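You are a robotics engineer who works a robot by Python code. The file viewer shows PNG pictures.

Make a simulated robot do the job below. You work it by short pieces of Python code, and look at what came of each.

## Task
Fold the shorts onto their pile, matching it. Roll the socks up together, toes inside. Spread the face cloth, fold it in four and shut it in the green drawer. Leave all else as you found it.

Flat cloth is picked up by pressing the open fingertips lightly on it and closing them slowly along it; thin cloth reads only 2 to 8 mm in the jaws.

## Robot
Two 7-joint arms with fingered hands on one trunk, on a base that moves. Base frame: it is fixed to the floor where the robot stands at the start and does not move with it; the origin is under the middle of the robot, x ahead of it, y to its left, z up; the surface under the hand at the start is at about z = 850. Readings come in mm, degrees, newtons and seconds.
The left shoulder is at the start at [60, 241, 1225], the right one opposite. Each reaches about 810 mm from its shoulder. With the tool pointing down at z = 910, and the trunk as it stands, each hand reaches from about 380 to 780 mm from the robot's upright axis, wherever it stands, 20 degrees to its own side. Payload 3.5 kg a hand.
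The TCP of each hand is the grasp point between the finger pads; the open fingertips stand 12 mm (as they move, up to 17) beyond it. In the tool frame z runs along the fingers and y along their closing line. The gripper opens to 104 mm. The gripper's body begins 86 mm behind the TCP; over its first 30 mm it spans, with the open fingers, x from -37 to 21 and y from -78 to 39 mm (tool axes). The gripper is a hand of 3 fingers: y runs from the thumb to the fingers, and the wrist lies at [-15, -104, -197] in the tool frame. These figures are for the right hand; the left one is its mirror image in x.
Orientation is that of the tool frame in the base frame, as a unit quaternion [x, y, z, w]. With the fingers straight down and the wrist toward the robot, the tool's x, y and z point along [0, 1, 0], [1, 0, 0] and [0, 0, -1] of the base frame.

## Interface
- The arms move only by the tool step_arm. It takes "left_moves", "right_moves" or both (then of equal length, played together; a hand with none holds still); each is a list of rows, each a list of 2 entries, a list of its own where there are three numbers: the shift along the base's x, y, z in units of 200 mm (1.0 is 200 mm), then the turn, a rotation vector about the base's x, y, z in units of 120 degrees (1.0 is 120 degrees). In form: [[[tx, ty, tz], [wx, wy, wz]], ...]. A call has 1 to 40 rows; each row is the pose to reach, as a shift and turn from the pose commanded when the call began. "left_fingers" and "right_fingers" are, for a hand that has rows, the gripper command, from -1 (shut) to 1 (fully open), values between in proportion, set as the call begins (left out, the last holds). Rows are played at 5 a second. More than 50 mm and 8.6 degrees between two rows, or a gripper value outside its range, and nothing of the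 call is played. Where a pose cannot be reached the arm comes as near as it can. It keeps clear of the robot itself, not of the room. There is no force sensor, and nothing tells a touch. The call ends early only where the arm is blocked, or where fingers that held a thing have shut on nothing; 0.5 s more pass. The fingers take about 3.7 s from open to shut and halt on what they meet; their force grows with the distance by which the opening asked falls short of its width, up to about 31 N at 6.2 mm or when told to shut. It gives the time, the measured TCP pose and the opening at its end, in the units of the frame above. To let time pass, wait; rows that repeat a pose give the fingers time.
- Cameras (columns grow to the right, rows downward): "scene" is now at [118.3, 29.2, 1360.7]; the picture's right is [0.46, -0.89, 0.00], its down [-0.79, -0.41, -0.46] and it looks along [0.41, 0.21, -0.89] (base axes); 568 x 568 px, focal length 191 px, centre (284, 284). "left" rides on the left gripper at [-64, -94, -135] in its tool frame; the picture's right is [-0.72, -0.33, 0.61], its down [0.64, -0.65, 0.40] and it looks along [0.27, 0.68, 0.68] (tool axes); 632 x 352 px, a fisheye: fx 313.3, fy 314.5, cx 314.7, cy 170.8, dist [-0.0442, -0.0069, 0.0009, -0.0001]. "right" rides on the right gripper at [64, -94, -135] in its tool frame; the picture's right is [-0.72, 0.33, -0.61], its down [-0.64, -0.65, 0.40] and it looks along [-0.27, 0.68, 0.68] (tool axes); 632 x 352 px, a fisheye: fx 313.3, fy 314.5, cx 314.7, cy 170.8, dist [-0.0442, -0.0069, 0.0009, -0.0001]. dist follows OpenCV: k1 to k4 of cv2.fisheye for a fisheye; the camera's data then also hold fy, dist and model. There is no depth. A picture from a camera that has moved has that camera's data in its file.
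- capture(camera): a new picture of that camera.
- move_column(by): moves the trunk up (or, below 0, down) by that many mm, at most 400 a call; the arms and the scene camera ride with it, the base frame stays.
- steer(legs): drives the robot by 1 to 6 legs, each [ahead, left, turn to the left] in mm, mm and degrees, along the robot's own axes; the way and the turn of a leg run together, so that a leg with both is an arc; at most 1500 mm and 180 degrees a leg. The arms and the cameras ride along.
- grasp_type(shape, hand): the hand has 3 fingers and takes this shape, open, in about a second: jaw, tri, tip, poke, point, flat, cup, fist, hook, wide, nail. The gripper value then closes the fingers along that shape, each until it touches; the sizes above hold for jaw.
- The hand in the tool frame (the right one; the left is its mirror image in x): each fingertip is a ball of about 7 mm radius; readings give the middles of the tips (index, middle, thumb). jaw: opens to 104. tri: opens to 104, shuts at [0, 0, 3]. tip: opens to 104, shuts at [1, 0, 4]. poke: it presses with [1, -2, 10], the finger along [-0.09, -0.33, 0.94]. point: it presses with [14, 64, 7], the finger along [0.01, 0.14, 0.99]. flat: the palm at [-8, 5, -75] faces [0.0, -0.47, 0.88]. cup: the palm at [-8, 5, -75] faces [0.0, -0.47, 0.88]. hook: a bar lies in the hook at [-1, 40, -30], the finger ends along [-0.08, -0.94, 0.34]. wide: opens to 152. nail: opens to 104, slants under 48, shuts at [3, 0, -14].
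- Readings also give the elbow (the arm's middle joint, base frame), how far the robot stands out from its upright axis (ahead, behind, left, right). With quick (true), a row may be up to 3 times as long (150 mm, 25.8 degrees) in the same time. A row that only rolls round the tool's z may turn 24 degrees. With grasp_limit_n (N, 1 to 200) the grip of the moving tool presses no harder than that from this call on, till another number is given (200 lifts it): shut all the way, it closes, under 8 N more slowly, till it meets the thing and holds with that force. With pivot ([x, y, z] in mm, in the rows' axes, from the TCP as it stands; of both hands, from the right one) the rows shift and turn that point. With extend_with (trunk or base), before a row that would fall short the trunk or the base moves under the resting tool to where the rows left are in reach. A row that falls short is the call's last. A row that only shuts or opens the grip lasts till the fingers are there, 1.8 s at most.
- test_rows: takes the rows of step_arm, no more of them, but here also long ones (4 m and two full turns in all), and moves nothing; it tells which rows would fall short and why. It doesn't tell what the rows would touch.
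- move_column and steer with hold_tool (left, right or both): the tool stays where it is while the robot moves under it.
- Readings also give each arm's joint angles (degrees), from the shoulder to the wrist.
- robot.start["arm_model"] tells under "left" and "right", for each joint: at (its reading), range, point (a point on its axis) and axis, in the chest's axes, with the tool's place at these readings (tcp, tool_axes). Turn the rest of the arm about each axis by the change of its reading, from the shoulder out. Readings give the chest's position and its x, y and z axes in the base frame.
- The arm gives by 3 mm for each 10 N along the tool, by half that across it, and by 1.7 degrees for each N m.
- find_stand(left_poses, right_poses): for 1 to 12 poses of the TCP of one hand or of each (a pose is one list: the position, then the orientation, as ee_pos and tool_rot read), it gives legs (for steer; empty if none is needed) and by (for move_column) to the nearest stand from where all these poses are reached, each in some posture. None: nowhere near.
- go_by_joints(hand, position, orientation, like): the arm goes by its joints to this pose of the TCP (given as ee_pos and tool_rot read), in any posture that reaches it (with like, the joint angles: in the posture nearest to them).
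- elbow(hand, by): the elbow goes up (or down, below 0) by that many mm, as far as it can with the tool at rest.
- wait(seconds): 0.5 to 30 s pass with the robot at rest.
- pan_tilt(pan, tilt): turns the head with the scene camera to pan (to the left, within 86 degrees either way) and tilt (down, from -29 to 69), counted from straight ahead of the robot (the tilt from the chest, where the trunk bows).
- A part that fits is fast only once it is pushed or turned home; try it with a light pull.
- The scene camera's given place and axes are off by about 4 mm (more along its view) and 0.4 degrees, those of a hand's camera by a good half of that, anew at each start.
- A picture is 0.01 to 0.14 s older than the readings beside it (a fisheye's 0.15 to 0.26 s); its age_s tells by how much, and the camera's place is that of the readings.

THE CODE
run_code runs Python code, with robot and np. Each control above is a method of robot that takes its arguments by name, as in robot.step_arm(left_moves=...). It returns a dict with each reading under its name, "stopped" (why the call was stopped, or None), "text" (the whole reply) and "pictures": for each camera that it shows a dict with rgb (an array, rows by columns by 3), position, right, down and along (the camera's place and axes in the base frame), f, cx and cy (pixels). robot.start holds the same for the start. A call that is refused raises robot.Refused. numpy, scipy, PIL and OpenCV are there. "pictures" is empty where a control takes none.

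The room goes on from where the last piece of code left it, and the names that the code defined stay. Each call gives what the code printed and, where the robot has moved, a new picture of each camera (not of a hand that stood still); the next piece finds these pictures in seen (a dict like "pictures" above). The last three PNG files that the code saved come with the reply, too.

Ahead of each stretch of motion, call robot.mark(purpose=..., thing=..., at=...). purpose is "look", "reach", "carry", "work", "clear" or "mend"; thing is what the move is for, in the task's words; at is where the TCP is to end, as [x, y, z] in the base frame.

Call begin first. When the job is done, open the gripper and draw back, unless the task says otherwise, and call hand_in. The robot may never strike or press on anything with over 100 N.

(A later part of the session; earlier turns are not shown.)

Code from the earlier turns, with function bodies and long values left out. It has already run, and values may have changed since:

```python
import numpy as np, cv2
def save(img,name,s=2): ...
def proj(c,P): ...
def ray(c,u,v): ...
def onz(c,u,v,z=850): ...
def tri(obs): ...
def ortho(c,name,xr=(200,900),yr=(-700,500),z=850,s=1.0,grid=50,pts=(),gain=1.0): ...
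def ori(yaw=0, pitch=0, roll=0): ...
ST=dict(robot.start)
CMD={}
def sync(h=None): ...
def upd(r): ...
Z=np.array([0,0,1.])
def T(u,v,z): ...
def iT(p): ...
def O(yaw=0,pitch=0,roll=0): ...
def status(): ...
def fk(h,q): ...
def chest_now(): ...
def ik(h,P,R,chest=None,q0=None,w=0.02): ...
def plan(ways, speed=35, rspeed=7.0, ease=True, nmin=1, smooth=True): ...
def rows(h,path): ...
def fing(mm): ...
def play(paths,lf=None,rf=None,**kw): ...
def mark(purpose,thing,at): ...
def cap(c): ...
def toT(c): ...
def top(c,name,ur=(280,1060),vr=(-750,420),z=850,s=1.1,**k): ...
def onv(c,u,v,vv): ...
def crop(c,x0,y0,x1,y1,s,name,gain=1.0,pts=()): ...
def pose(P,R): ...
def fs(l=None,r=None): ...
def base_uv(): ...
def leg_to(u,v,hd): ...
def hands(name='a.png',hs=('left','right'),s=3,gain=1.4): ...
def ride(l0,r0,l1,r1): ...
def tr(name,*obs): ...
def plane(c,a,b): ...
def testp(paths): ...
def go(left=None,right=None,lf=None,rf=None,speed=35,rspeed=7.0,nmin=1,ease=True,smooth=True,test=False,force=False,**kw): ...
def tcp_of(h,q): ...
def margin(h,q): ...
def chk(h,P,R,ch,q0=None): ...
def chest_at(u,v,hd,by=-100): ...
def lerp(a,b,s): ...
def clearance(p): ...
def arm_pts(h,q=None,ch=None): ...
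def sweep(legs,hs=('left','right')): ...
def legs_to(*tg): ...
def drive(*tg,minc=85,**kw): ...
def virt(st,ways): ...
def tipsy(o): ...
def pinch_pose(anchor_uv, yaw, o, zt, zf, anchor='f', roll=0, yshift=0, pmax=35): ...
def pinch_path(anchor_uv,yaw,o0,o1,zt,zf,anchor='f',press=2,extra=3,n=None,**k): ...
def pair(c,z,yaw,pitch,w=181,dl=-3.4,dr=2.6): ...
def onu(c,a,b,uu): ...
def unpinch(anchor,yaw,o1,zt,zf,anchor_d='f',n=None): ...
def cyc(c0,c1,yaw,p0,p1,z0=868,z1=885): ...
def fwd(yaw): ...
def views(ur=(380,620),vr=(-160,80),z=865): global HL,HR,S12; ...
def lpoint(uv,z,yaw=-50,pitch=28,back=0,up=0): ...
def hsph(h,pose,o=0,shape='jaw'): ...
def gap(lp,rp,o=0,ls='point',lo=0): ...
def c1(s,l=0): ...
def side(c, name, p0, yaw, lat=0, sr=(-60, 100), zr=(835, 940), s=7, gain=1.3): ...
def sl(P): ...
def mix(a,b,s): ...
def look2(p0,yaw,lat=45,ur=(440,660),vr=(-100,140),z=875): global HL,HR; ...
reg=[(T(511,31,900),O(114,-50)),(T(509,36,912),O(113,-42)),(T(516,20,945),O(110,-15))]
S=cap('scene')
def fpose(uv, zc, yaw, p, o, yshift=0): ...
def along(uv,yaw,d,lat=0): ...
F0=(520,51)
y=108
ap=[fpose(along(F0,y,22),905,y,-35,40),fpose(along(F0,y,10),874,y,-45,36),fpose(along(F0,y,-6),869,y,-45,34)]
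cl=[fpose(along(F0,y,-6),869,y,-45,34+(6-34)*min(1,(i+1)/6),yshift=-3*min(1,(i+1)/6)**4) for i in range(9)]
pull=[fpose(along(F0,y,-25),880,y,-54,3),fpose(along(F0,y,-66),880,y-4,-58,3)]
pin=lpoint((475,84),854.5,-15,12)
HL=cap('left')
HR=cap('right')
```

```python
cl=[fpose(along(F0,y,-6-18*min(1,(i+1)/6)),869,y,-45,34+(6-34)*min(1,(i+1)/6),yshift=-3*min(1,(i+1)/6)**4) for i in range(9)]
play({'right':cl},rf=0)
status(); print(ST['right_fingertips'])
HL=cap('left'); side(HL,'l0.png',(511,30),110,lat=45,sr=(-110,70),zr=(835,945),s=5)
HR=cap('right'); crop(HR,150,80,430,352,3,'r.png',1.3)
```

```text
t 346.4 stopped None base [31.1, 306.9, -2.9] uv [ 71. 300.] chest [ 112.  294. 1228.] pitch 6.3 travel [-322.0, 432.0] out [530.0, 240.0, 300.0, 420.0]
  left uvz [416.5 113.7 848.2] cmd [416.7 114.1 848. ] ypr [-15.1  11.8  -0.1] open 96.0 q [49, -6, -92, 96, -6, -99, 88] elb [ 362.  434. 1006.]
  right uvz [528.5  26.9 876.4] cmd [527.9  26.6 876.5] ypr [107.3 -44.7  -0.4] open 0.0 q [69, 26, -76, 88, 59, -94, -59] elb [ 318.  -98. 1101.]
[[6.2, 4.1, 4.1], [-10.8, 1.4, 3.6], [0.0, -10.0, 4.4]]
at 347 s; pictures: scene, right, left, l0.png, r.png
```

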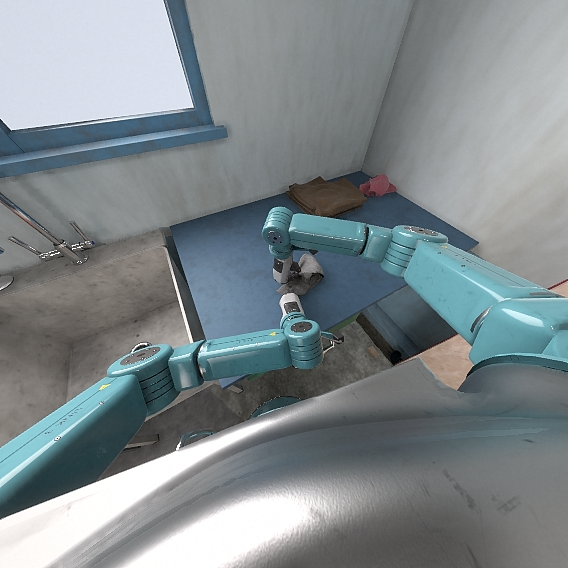

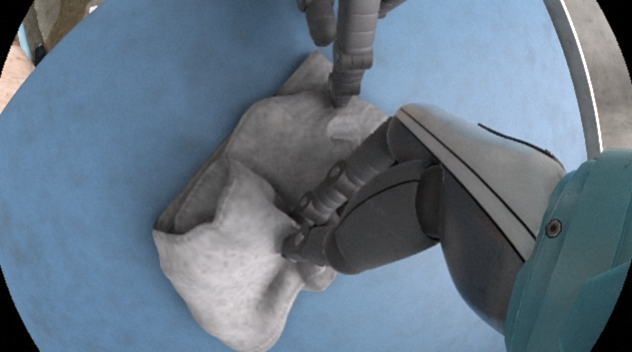

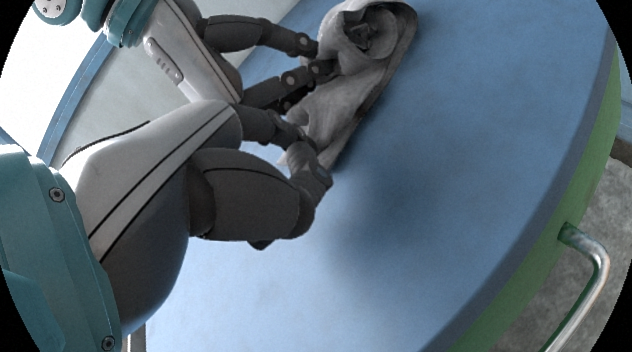

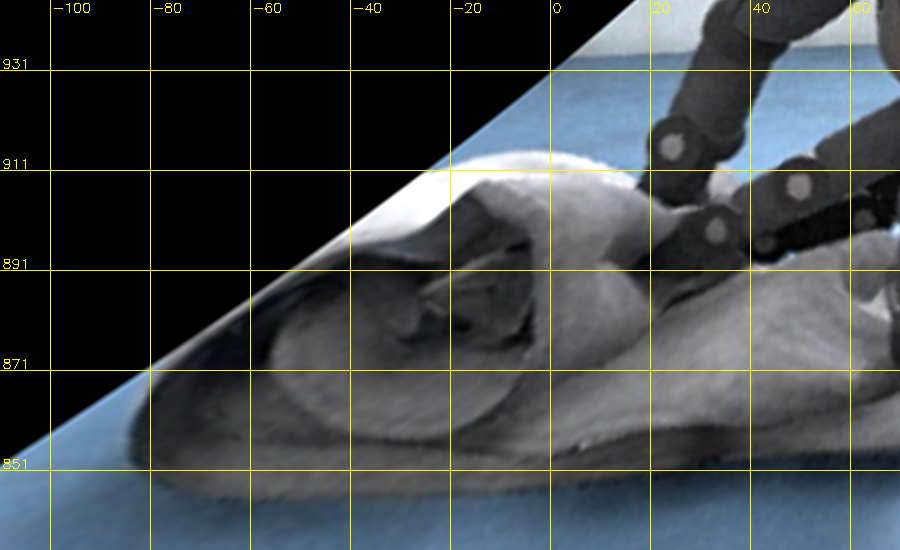

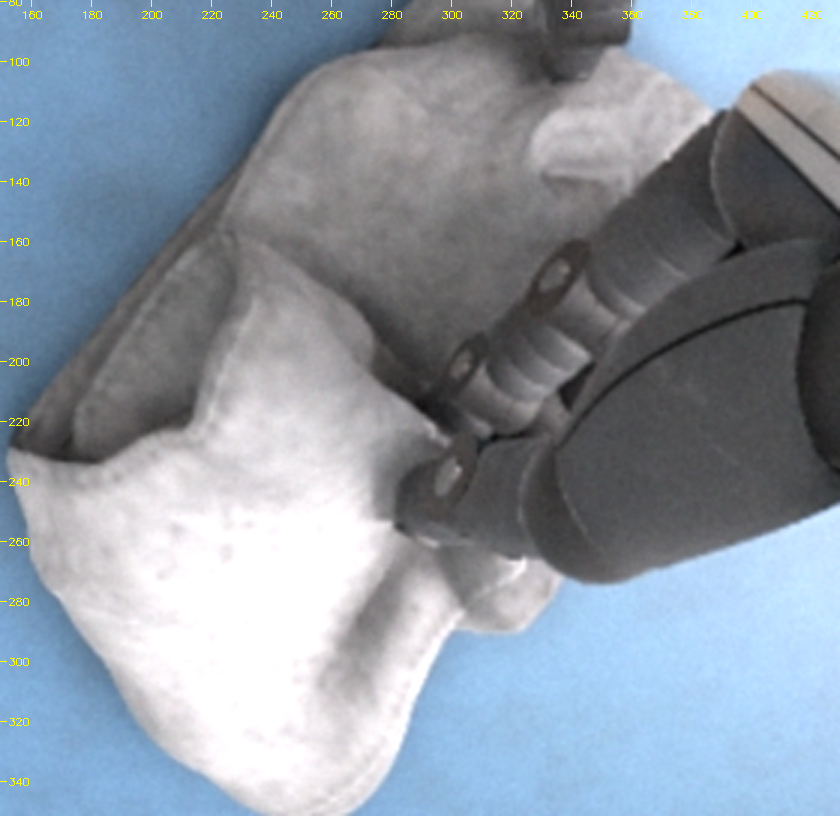

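```python
pull=[fpose(along(F0,y,-42),880,y,-53,3),fpose(along(F0,y,-76),881,y-4,-58,3)]
mark('work','socks (snug the roll)',pull[-1][0])
go(right=pull,speed=8,rspeed=5)
status(); print(ST['right_fingertips'])
HL=cap('left'); crop(HL,280,0,480,190,5,'l0.png',1.4)
HR=cap('right'); top(HR,'b.png',ur=(420,660),vr=(-140,140),s=3.5,z=868,gain=1.2,grid=20)
S=cap('scene'); crop(S,270,230,350,310,10,'s.png',1.3)
```

```text
t 348.9 stopped None base [31.1, 306.9, -2.9] uv [ 71. 300.] chest [ 112.  294. 1228.] pitch 6.4 travel [-322.0, 432.0] out [550.0, 240.0, 300.0, 420.0]
  left uvz [416.7 113.7 848.1] cmd [416.7 114.1 848. ] ypr [-15.1  11.8  -0.1] open 96.0 q [49, -6, -92, 96, -6, -99, 88] elb [ 362.  434. 1006.]
  right uvz [544.2 -22.3 890. ] cmd [543.7 -22.  890. ] ypr [ 1.038e+02 -5.780e+01 -1.000e-01] open 0.0 q [72, 26, -80, 85, 51, -98, -57] elb [ 324.  -96. 1111.]
[[7.6, 4.1, 4.2], [-9.9, 1.4, 3.1], [1.2, -10.5, 4.7]]
at 349 s; pictures: scene, right, left, l0.png, b.png, s.png
```

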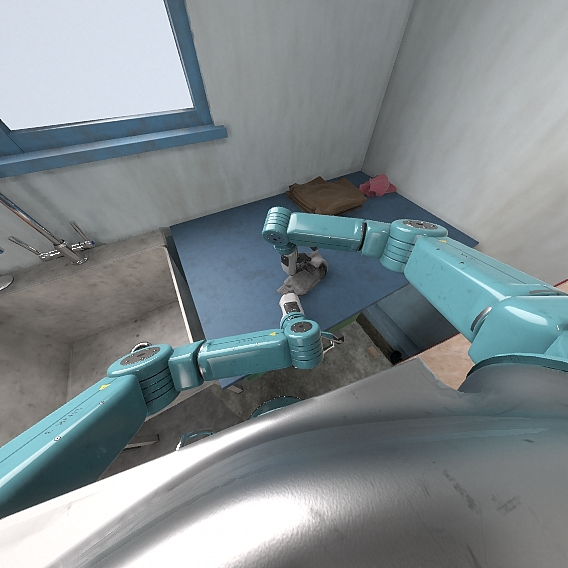

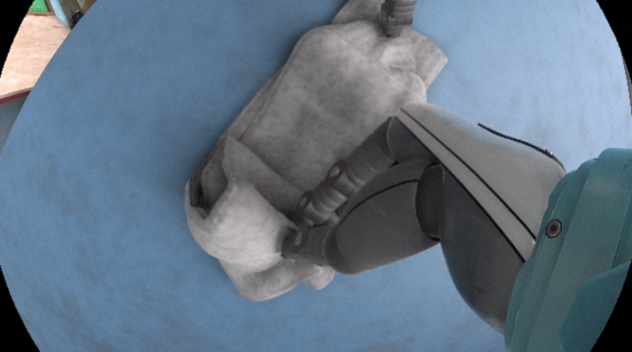

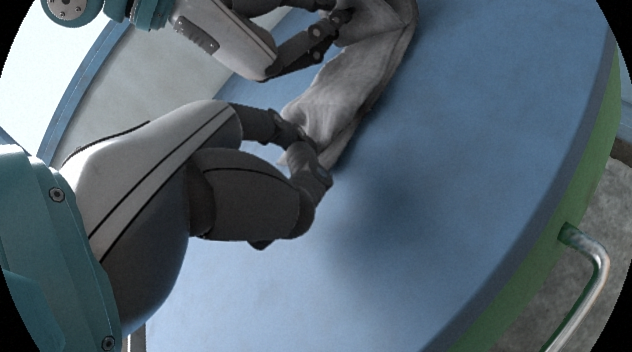

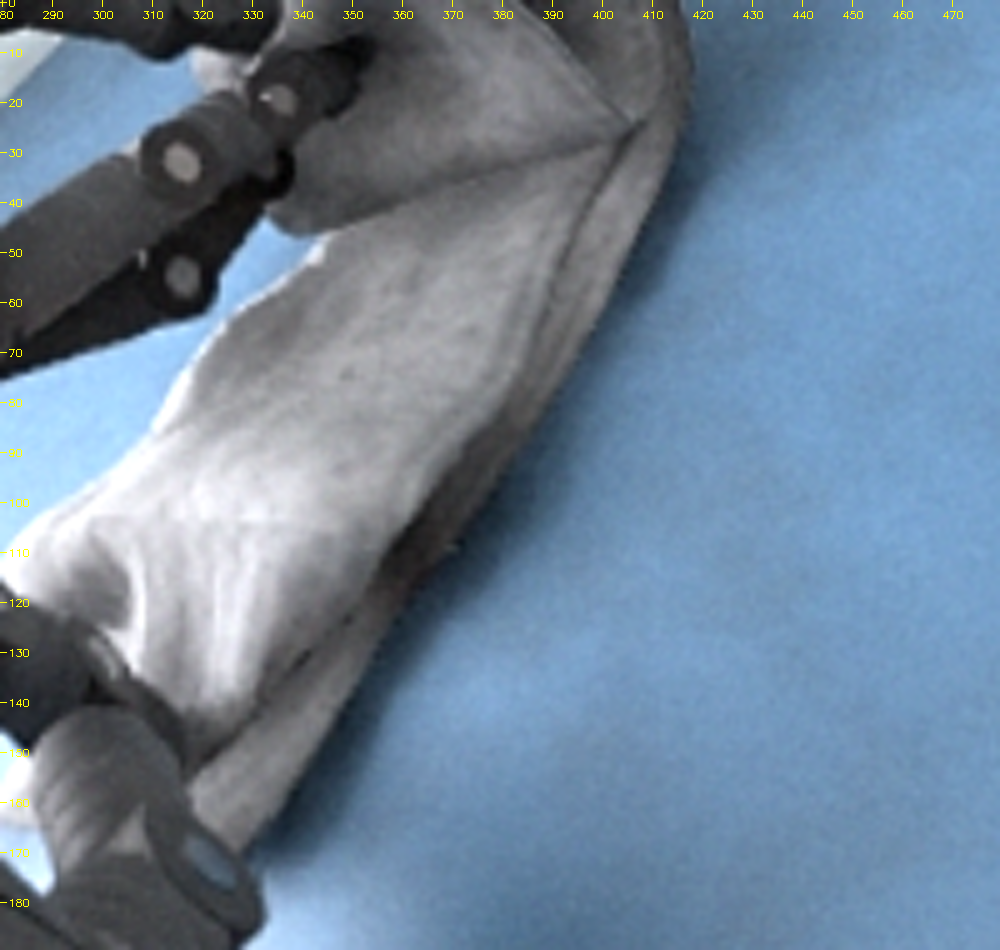

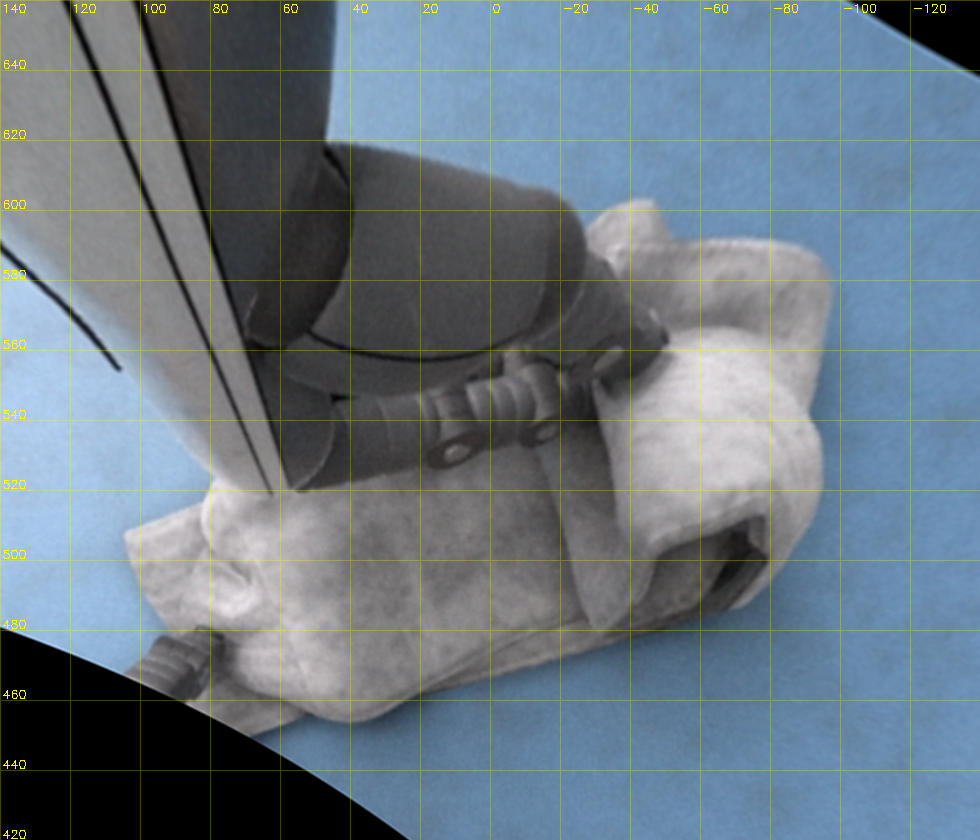

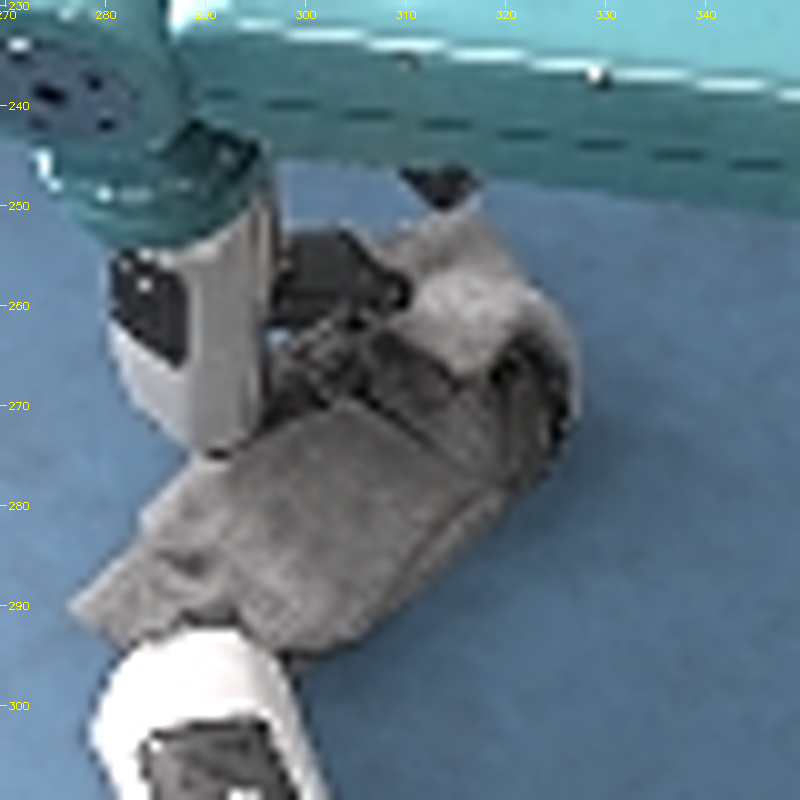

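```python
lw=[lpoint((470,90),885,-17,12),lpoint((470,150),935,-35,8),lpoint((490,230),965,-50,4)]
rw=[(T(542,-23,890),O(103,-58)),(T(512,-38,888),O(85,-58)),(T(484,-42,881),O(66,-58))]
print([round(gap(a,b)) for a,b in zip(lw,rw)])
mark('work','socks (line the roll up)',rw[-1][0])
go(left=lw,right=rw,speed=[14,22,24],rspeed=5)
status(); print(ST['right_fingertips'])
HR=cap('right'); top(HR,'b.png',ur=(380,620),vr=(-160,120),s=3.5,z=862,gain=1.2,grid=20)
S=cap('scene'); crop(S,270,230,370,320,9,'s.png',1.3)
```

```text
[34, 67, 147]
t 352.1 stopped None base [31.1, 306.9, -2.9] uv [ 71. 300.] chest [ 112.  294. 1228.] pitch 6.3 travel [-322.0, 432.0] out [560.0, 240.0, 490.0, 430.0]
  left uvz [459.5 288.7 967.6] cmd [459.4 288.3 967.5] ypr [-50.1   4.3  -0.1] open 96.0 q [64, 41, -73, 137, 38, -76, 50] elb [ 416.  663. 1103.]
  right uvz [484.8 -42.  881.6] cmd [484. -42. 881.] ypr [ 65.7 -57.9   0. ] open 0.0 q [67, 27, -72, 80, 54, -107, -28] elb [ 312. -102. 1095.]
[[6.3, 2.5, 4.0], [-9.9, 1.4, 3.1], [0.4, -10.4, 3.7]]
at 352 s; pictures: scene, right, left, b.png, s.png
```

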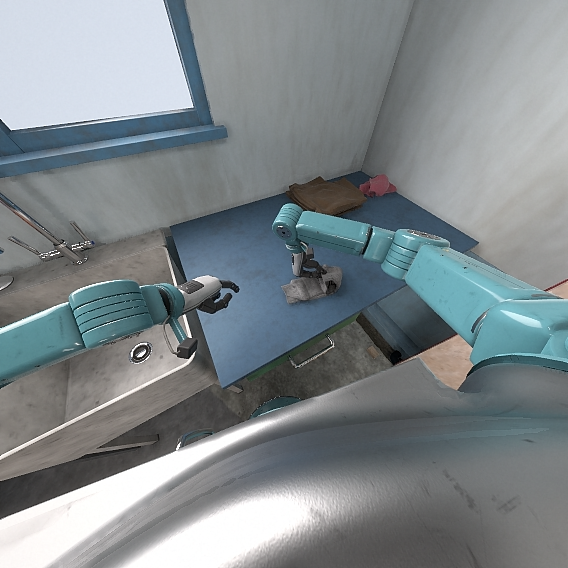

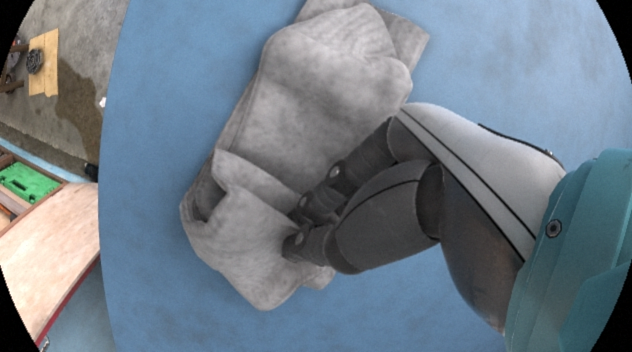

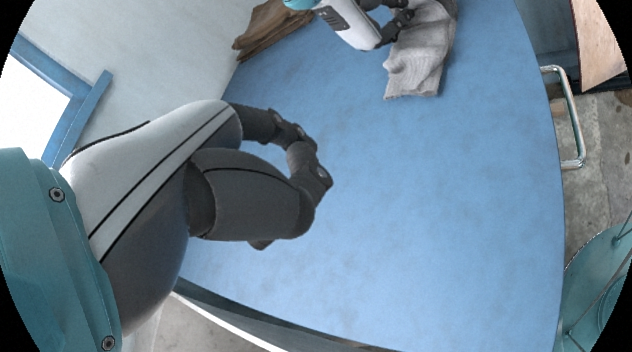

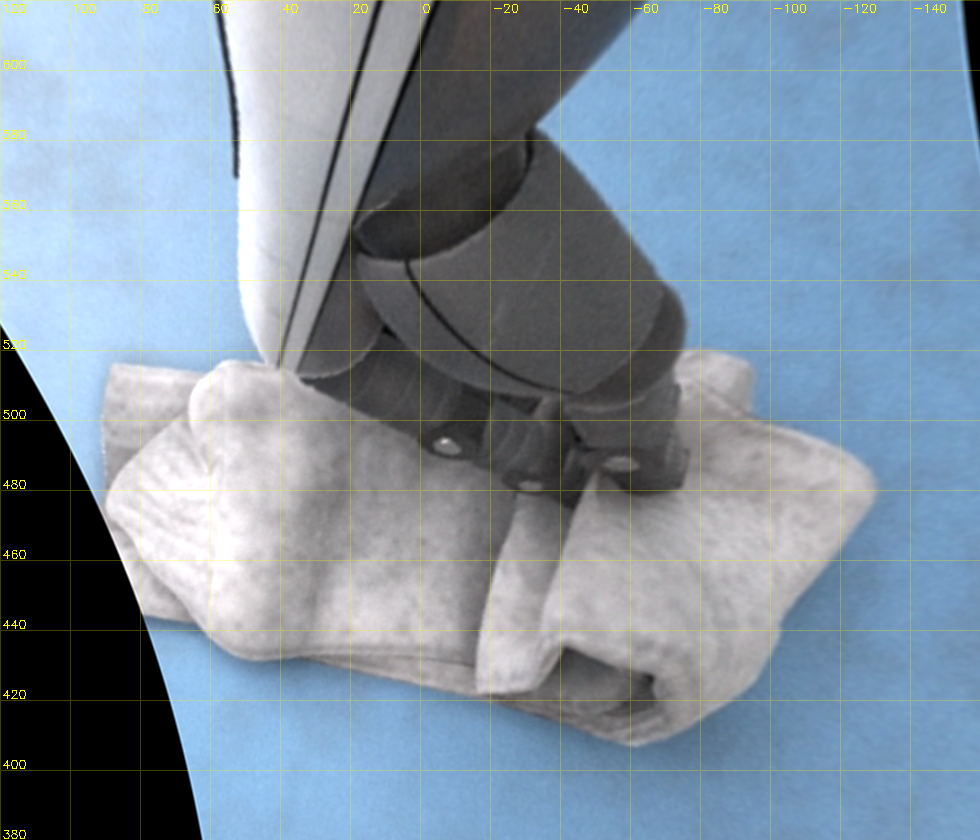

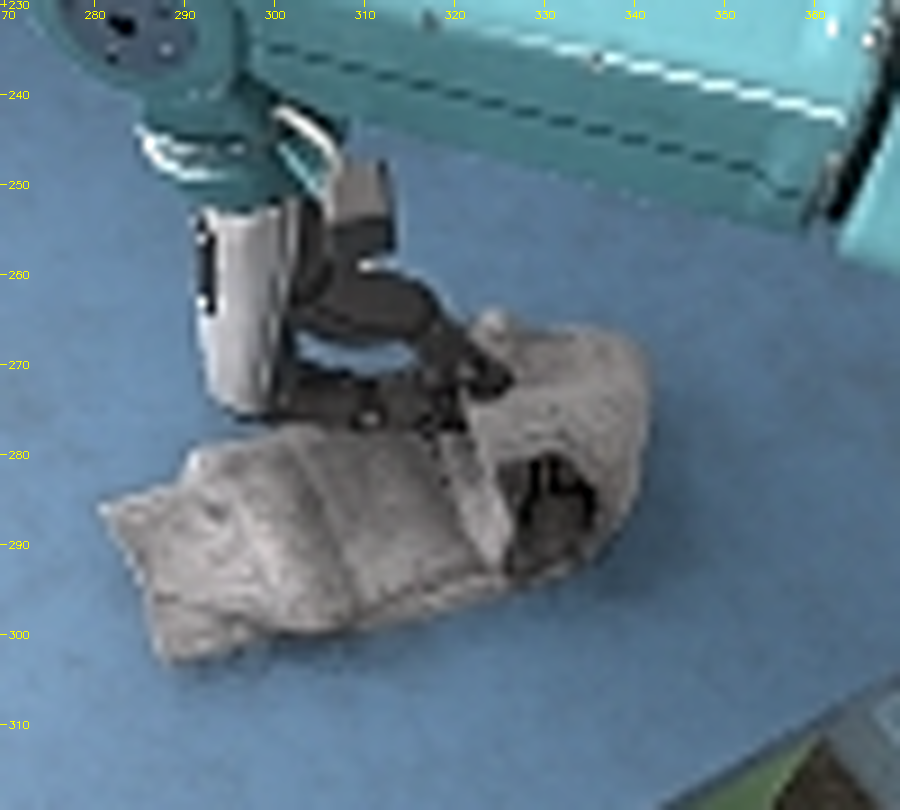

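```python
reg=[(T(485,-41,887),O(66,-50)),(T(488,-35,902),O(67,-42)),(T(478,-60,945),O(72,-12)),(T(452,-122,945),O(77,24))]
mark('reach','socks (top of the roll)',T(448,-130,820))
go(right=reg,rf=50,speed=[1.1,6,22,25],rspeed=7.5)
upd(robot.grasp_type(shape='flat',hand='right')); sync()
status(); print(ST['right_fingertips'])
HR=cap('right'); top(HR,'b.png',ur=(380,620),vr=(-160,120),s=3.5,z=862,gain=1.2,grid=20)
S=cap('scene'); crop(S,270,230,390,330,8,'s.png',1.3)
top(S,'c.png',ur=(380,620),vr=(-160,120),s=3.5,z=862,gain=1.2,grid=20)
```

```text
t 357.7 stopped None base [31.1, 306.9, -2.9] uv [ 71. 300.] chest [ 112.  294. 1228.] pitch 6.3 travel [-322.0, 432.0] out [500.0, 240.0, 490.0, 580.0]
  left uvz [459.4 288.2 967.5] cmd [459.4 288.2 967.5] ypr [-50.1   4.2  -0.2] open 96.0 q [64, 41, -73, 136, 38, -76, 50] elb [ 416.  663. 1103.]
  right uvz [ 452.4 -121.7  945.4] cmd [ 452.4 -121.7  945.4] ypr [76.4 24.1  0.4] open 96.0 q [41, 57, -29, 70, 123, -90, -90] elb [ 161. -210. 1097.]
[[11.3, 92.9, -22.3], [-10.0, 100.2, -13.1], [46.6, 51.8, -45.5]]
at 358 s; pictures: scene, right, b.png, s.png, c.png
```

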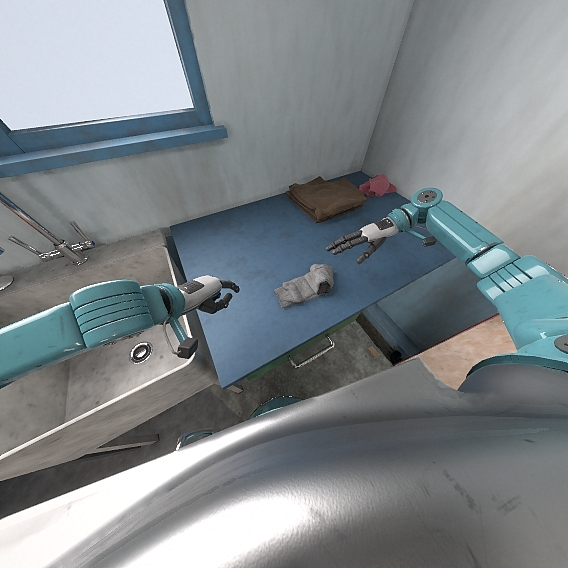

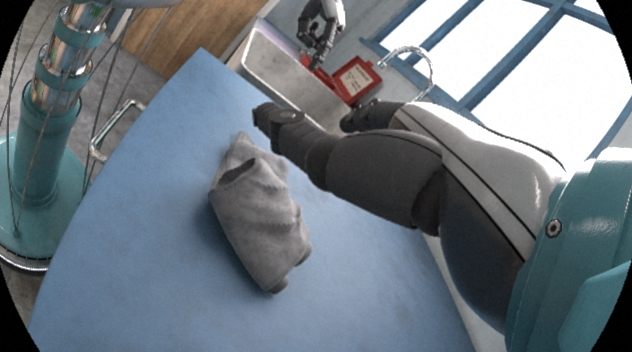

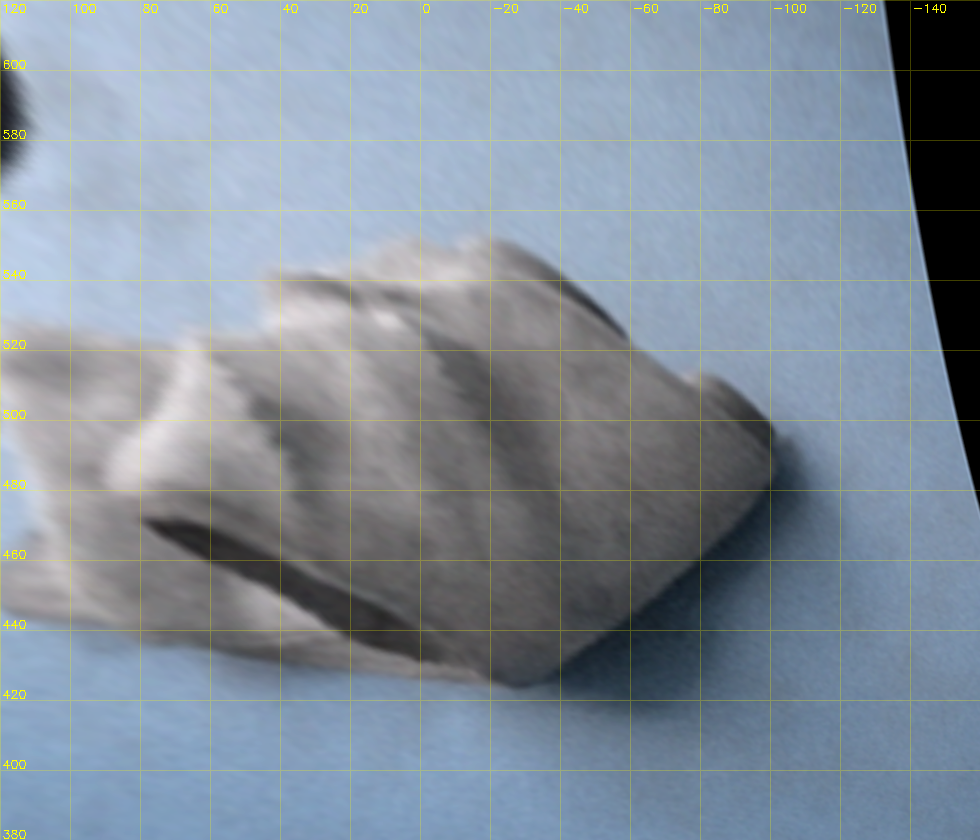

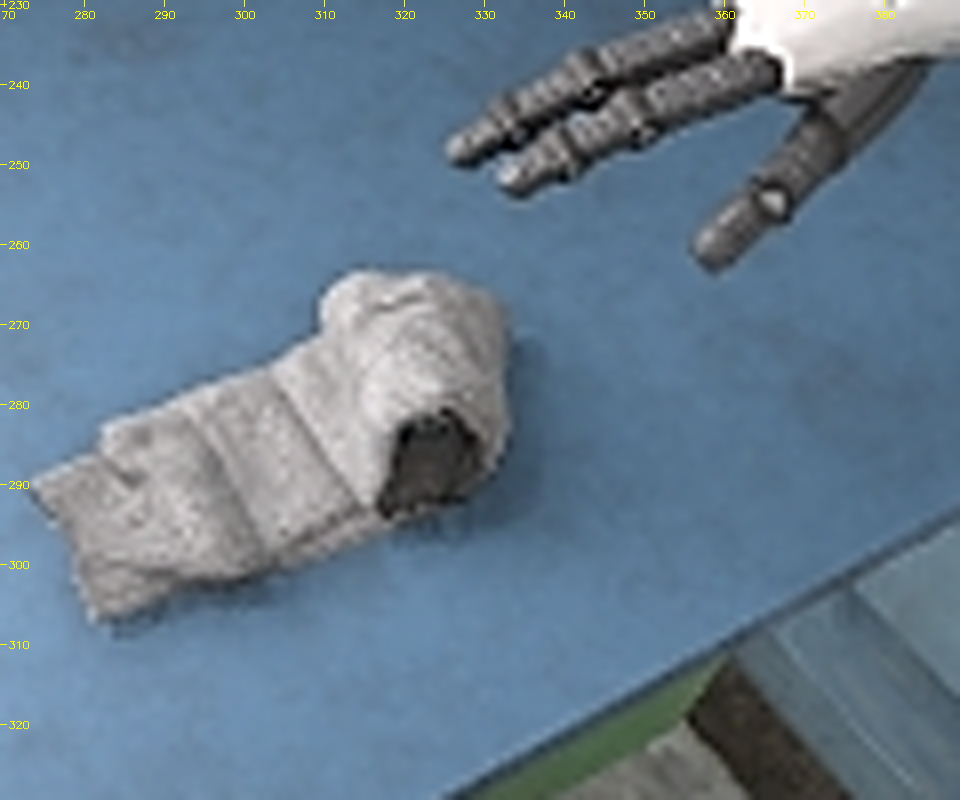

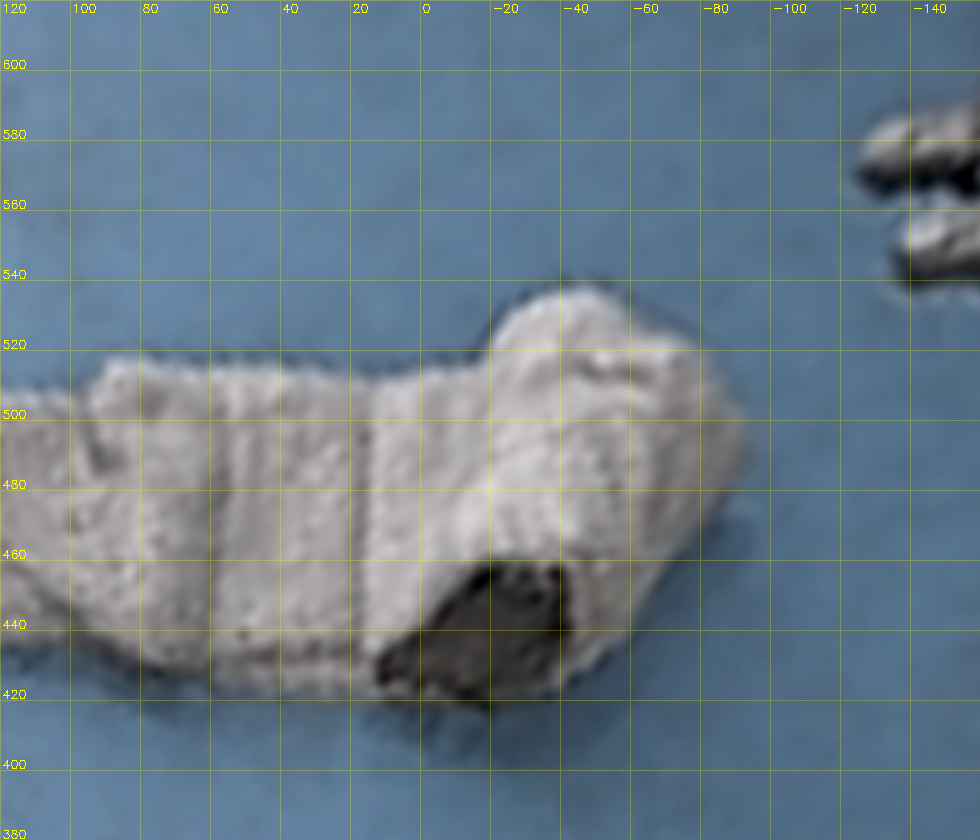

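```python
y=85; Rf=O(y,30); p0=(466,-92)
st=[(T(*along(p0,y,-6),872),Rf),(T(*p0,838),Rf),(T(*along(p0,y,25),831),Rf),(T(*along(p0,y,100),829),Rf)]
go(right=st+[(T(*along(p0,y,270),828),Rf)],test=True)
mark('work','socks (roll up to the cuffs)',T(*along(p0,y,260),828))
go(right=st,speed=[25,12,10,12])
status(); print(ST['right_fingertips'])
S=cap('scene'); crop(S,250,230,370,330,8,'s.png',1.3)
HL=cap('left'); crop(HL,330,0,530,170,5,'l0.png',1.3)
```

```text
13 rows; every row is in reach
t 361.8 stopped None base [31.1, 306.9, -2.9] uv [ 71. 300.] chest [ 112.  294. 1228.] pitch 6.3 travel [-322.0, 432.0] out [530.0, 240.0, 490.0, 480.0]
  left uvz [459.4 288.2 967.4] cmd [459.4 288.2 967.5] ypr [-50.1   4.2  -0.2] open 96.0 q [64, 41, -73, 136, 38, -76, 50] elb [ 416.  663. 1103.]
  right uvz [475.    7.6 828.8] cmd [474.7   7.6 829. ] ypr [85.1 29.9  0.1] open 0.0 q [39, 37, -36, 60, 116, -85, -102] elb [ 210. -140. 1027.]
[[10.9, 95.8, -23.8], [-10.8, 106.2, -20.0], [40.2, 55.3, -47.4]]
at 362 s; pictures: scene, right, s.png, l0.png
```

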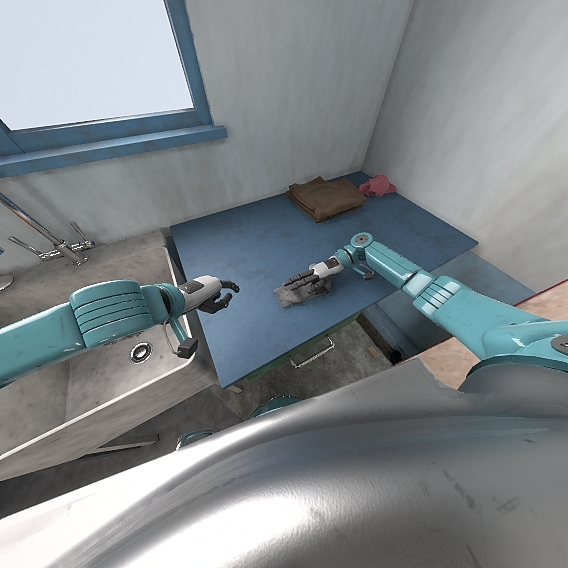

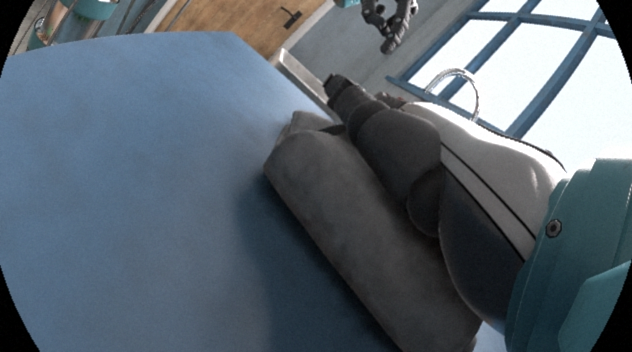

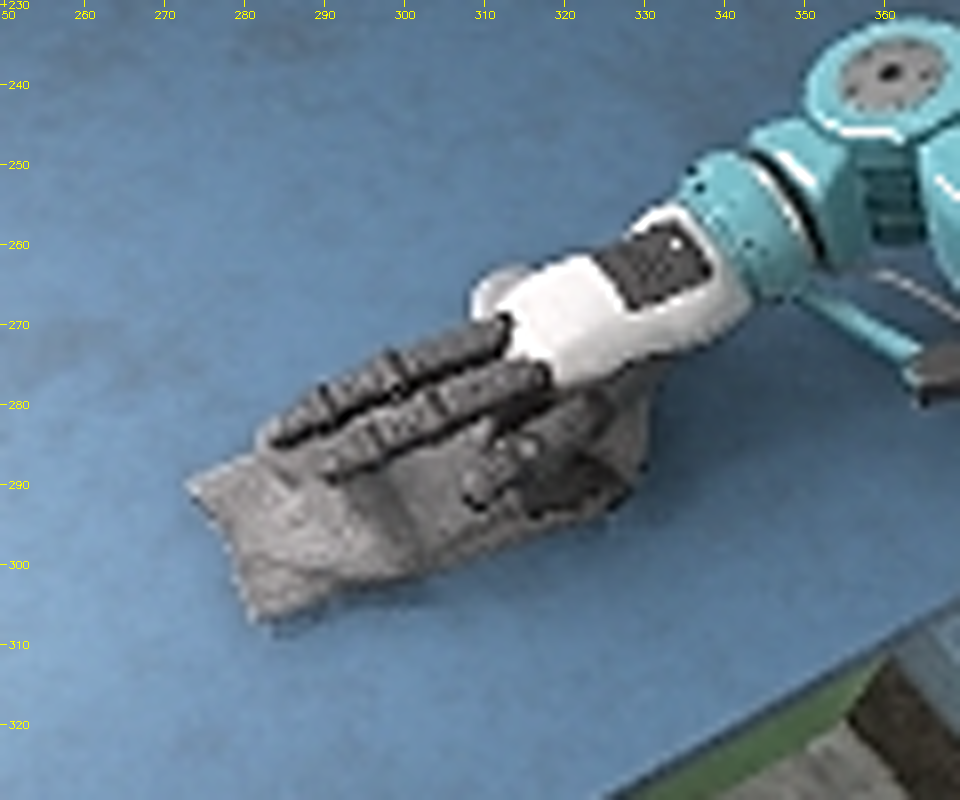

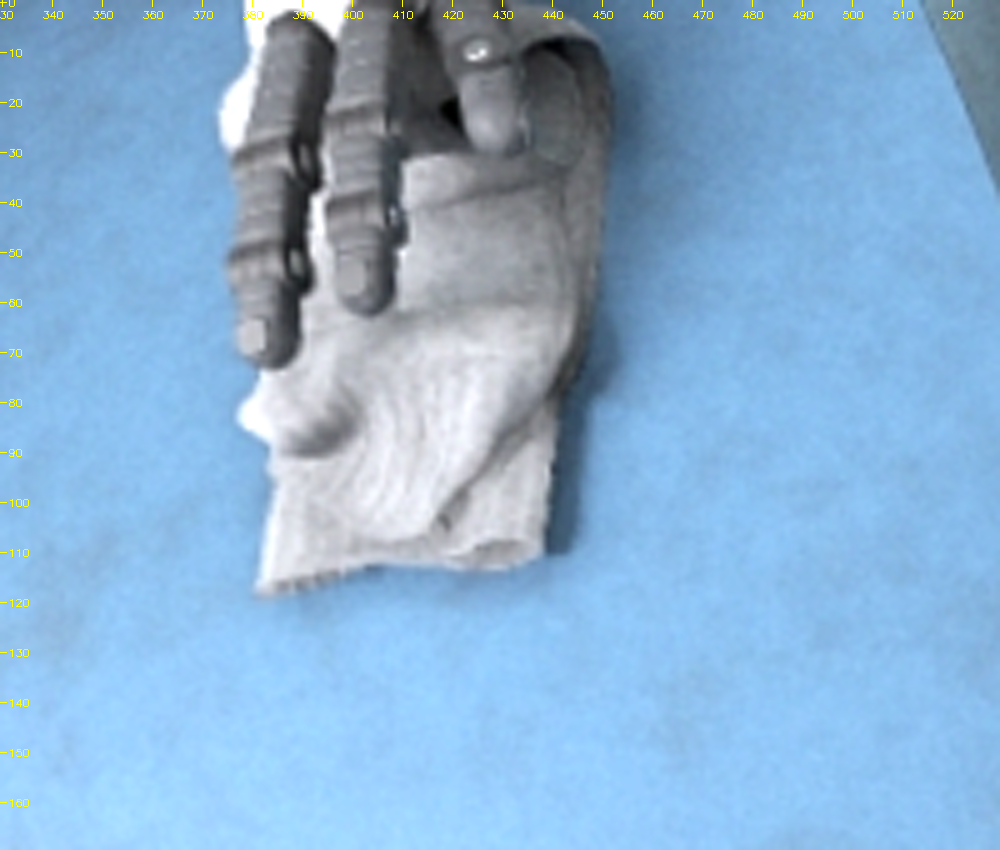

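```python
mark('reach','socks (rear of the roll)',T(468,-55,872))
go(right=[(T(475,5,868),O(84,28)),(T(468,-45,950),O(74,16))],speed=[18,28])
upd(robot.grasp_type(shape='jaw',hand='right')); sync()
status(); print(ST['right_fingertips'])
HR=cap('right'); top(HR,'b.png',ur=(380,620),vr=(-140,140),s=3.5,z=862,gain=1.2,grid=20)
S=cap('scene'); crop(S,260,230,380,330,8,'s.png',1.3)
top(S,'c.png',ur=(380,620),vr=(-140,140),s=3.5,z=862,gain=1.2,grid=20)
```

```text
t 364.6 stopped None base [31.1, 306.9, -2.9] uv [ 71. 300.] chest [ 112.  294. 1228.] pitch 6.3 travel [-322.0, 432.0] out [500.0, 240.0, 490.0, 560.0]
  left uvz [459.4 288.2 967.5] cmd [459.4 288.2 967.5] ypr [-50.1   4.2  -0.2] open 96.0 q [64, 41, -73, 136, 38, -76, 50] elb [ 416.  663. 1103.]
  right uvz [468.3 -45.1 949.4] cmd [468.3 -45.1 949.4] ypr [74.5 16.  -0.2] open 99.8 q [41, 57, -33, 91, 113, -76, -71] elb [ 162. -208. 1094.]
[[5.7, 58.8, 2.8], [-10.3, 63.0, 3.4], [10.2, -51.5, 3.9]]
at 365 s; pictures: scene, right, b.png, s.png, c.png
```

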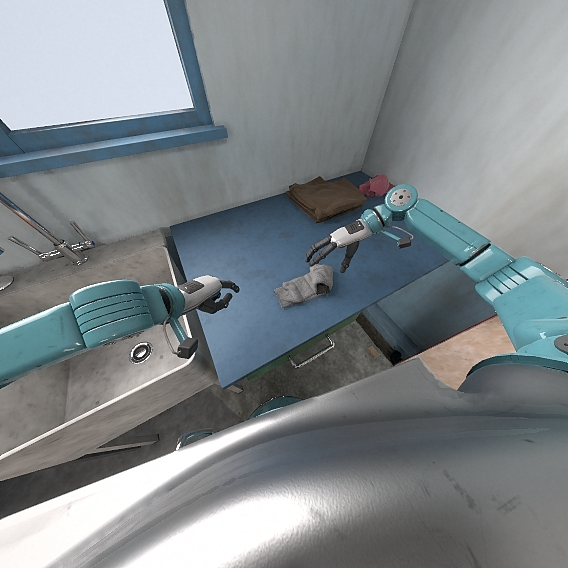

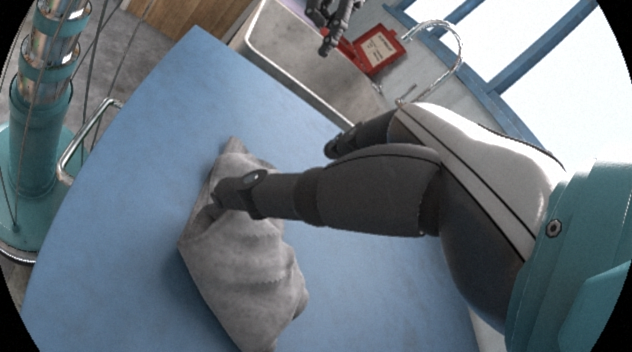

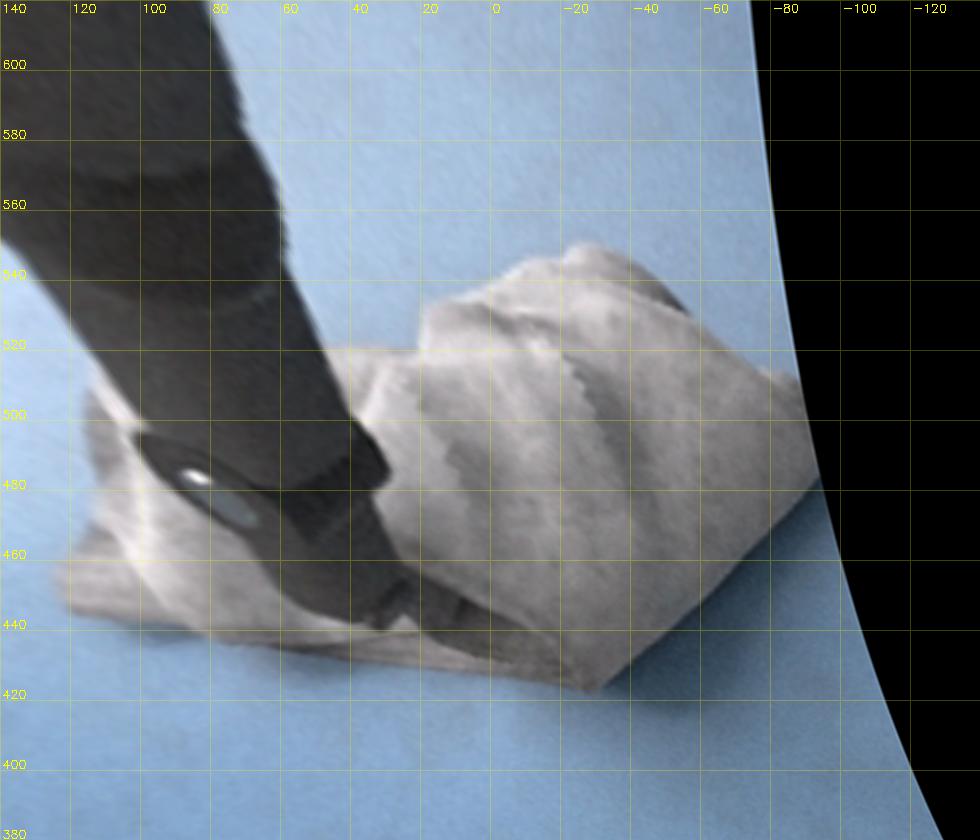

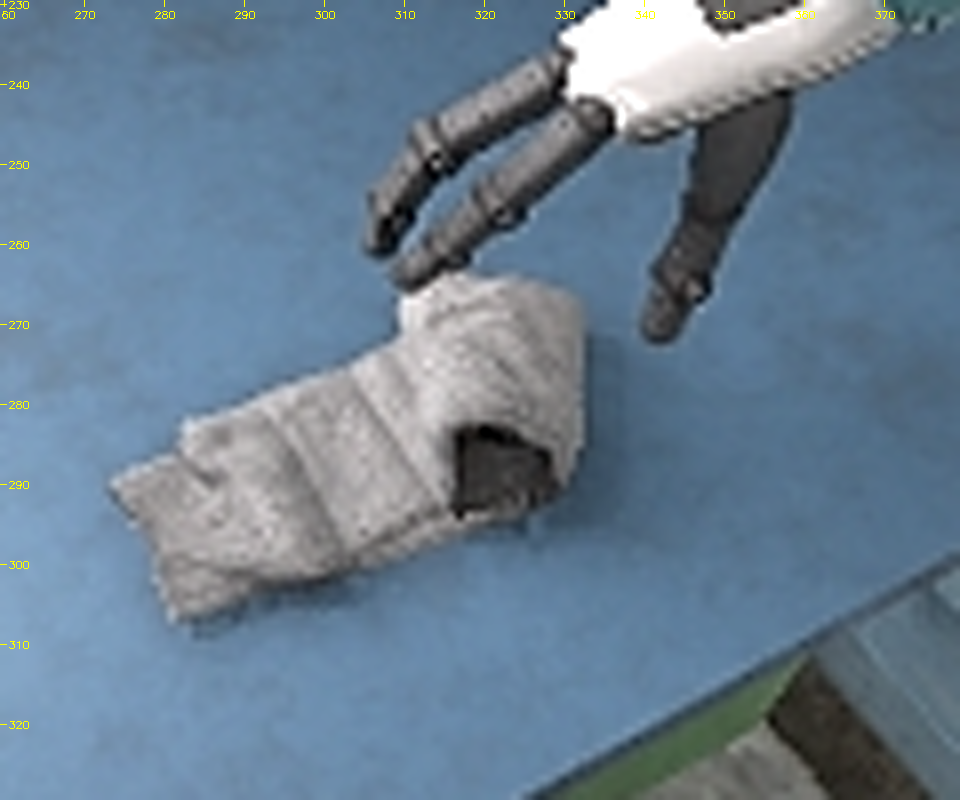

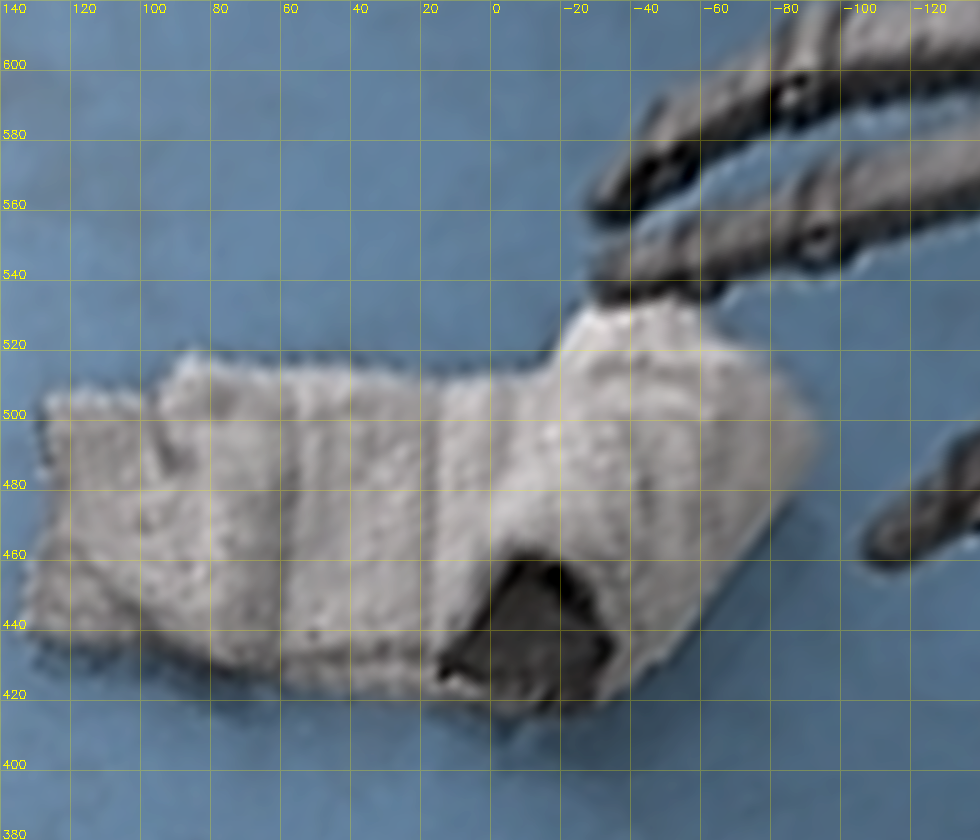

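```python
A=(479,-29); y=57
g5=pinch_pose(A,y,50,852,869)
path=pinch_path(A,y,50,7,852,869,n=8,pmax=33,press=1.5,extra=3)
up5=[(T(473,-40,893),O(62,14)),(T(474,-26,918),O(72,-14)),(T(476,12,927),O(86,-42))]
fw5=[(T(477,52,920),O(98,-53)),(T(477,78,904),O(106,-57)),(T(477,82,890),O(108,-57))]
go(right=[(g5[0]+52*Z,g5[1]),g5,path[-1]]+up5+fw5,test=True); print([round(gap(CMD['left'],b)) for b in fw5])
mark('reach','socks (rear of the roll)',g5[0])
go(right=[(g5[0]+54*Z-2*fwd(y),g5[1]),g5],rf=50,speed=[7,12])
play({'right':path},rf=0)
print(ST['right_fingertips'])
assert ST['right_fingertips'][2][1]<-7
mark('work','socks (fourth half turn)',fw5[-1][0])
go(right=up5,speed=16,rspeed=6.5)
status(); print(ST['right_fingertips'])
HR=cap('right'); top(HR,'b.png',ur=(380,620),vr=(-120,160),s=3.5,z=858,gain=1.2,grid=20)
S=cap('scene'); crop(S,260,230,360,320,9,'s.png',1.3)
```

```text
26 rows; every row is in reach
[47, 22, 20]
[[6.1, 8.0, 5.7], [-10.4, 9.3, 4.1], [-0.1, -11.9, 1.9]]
t 373.3 stopped None base [31.1, 306.9, -2.9] uv [ 71. 300.] chest [ 112.  294. 1228.] pitch 6.3 travel [-322.0, 432.0] out [510.0, 240.0, 490.0, 460.0]
  left uvz [459.4 288.2 967.5] cmd [459.4 288.2 967.5] ypr [-50.1   4.2  -0.2] open 96.0 q [64, 41, -73, 136, 38, -76, 50] elb [ 416.  663. 1102.]
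  right uvz [475.7  12.1 926.9] cmd [476.  12. 927.] ypr [ 85.8 -42.   -0.1] open 0.0 q [68, 33, -67, 101, 64, -104, -36] elb [ 298. -130. 1107.]
[[6.1, 1.8, 3.8], [-13.7, 0.9, 2.1], [1.3, -15.9, 4.2]]
at 374 s; pictures: scene, right, b.png, s.png
```

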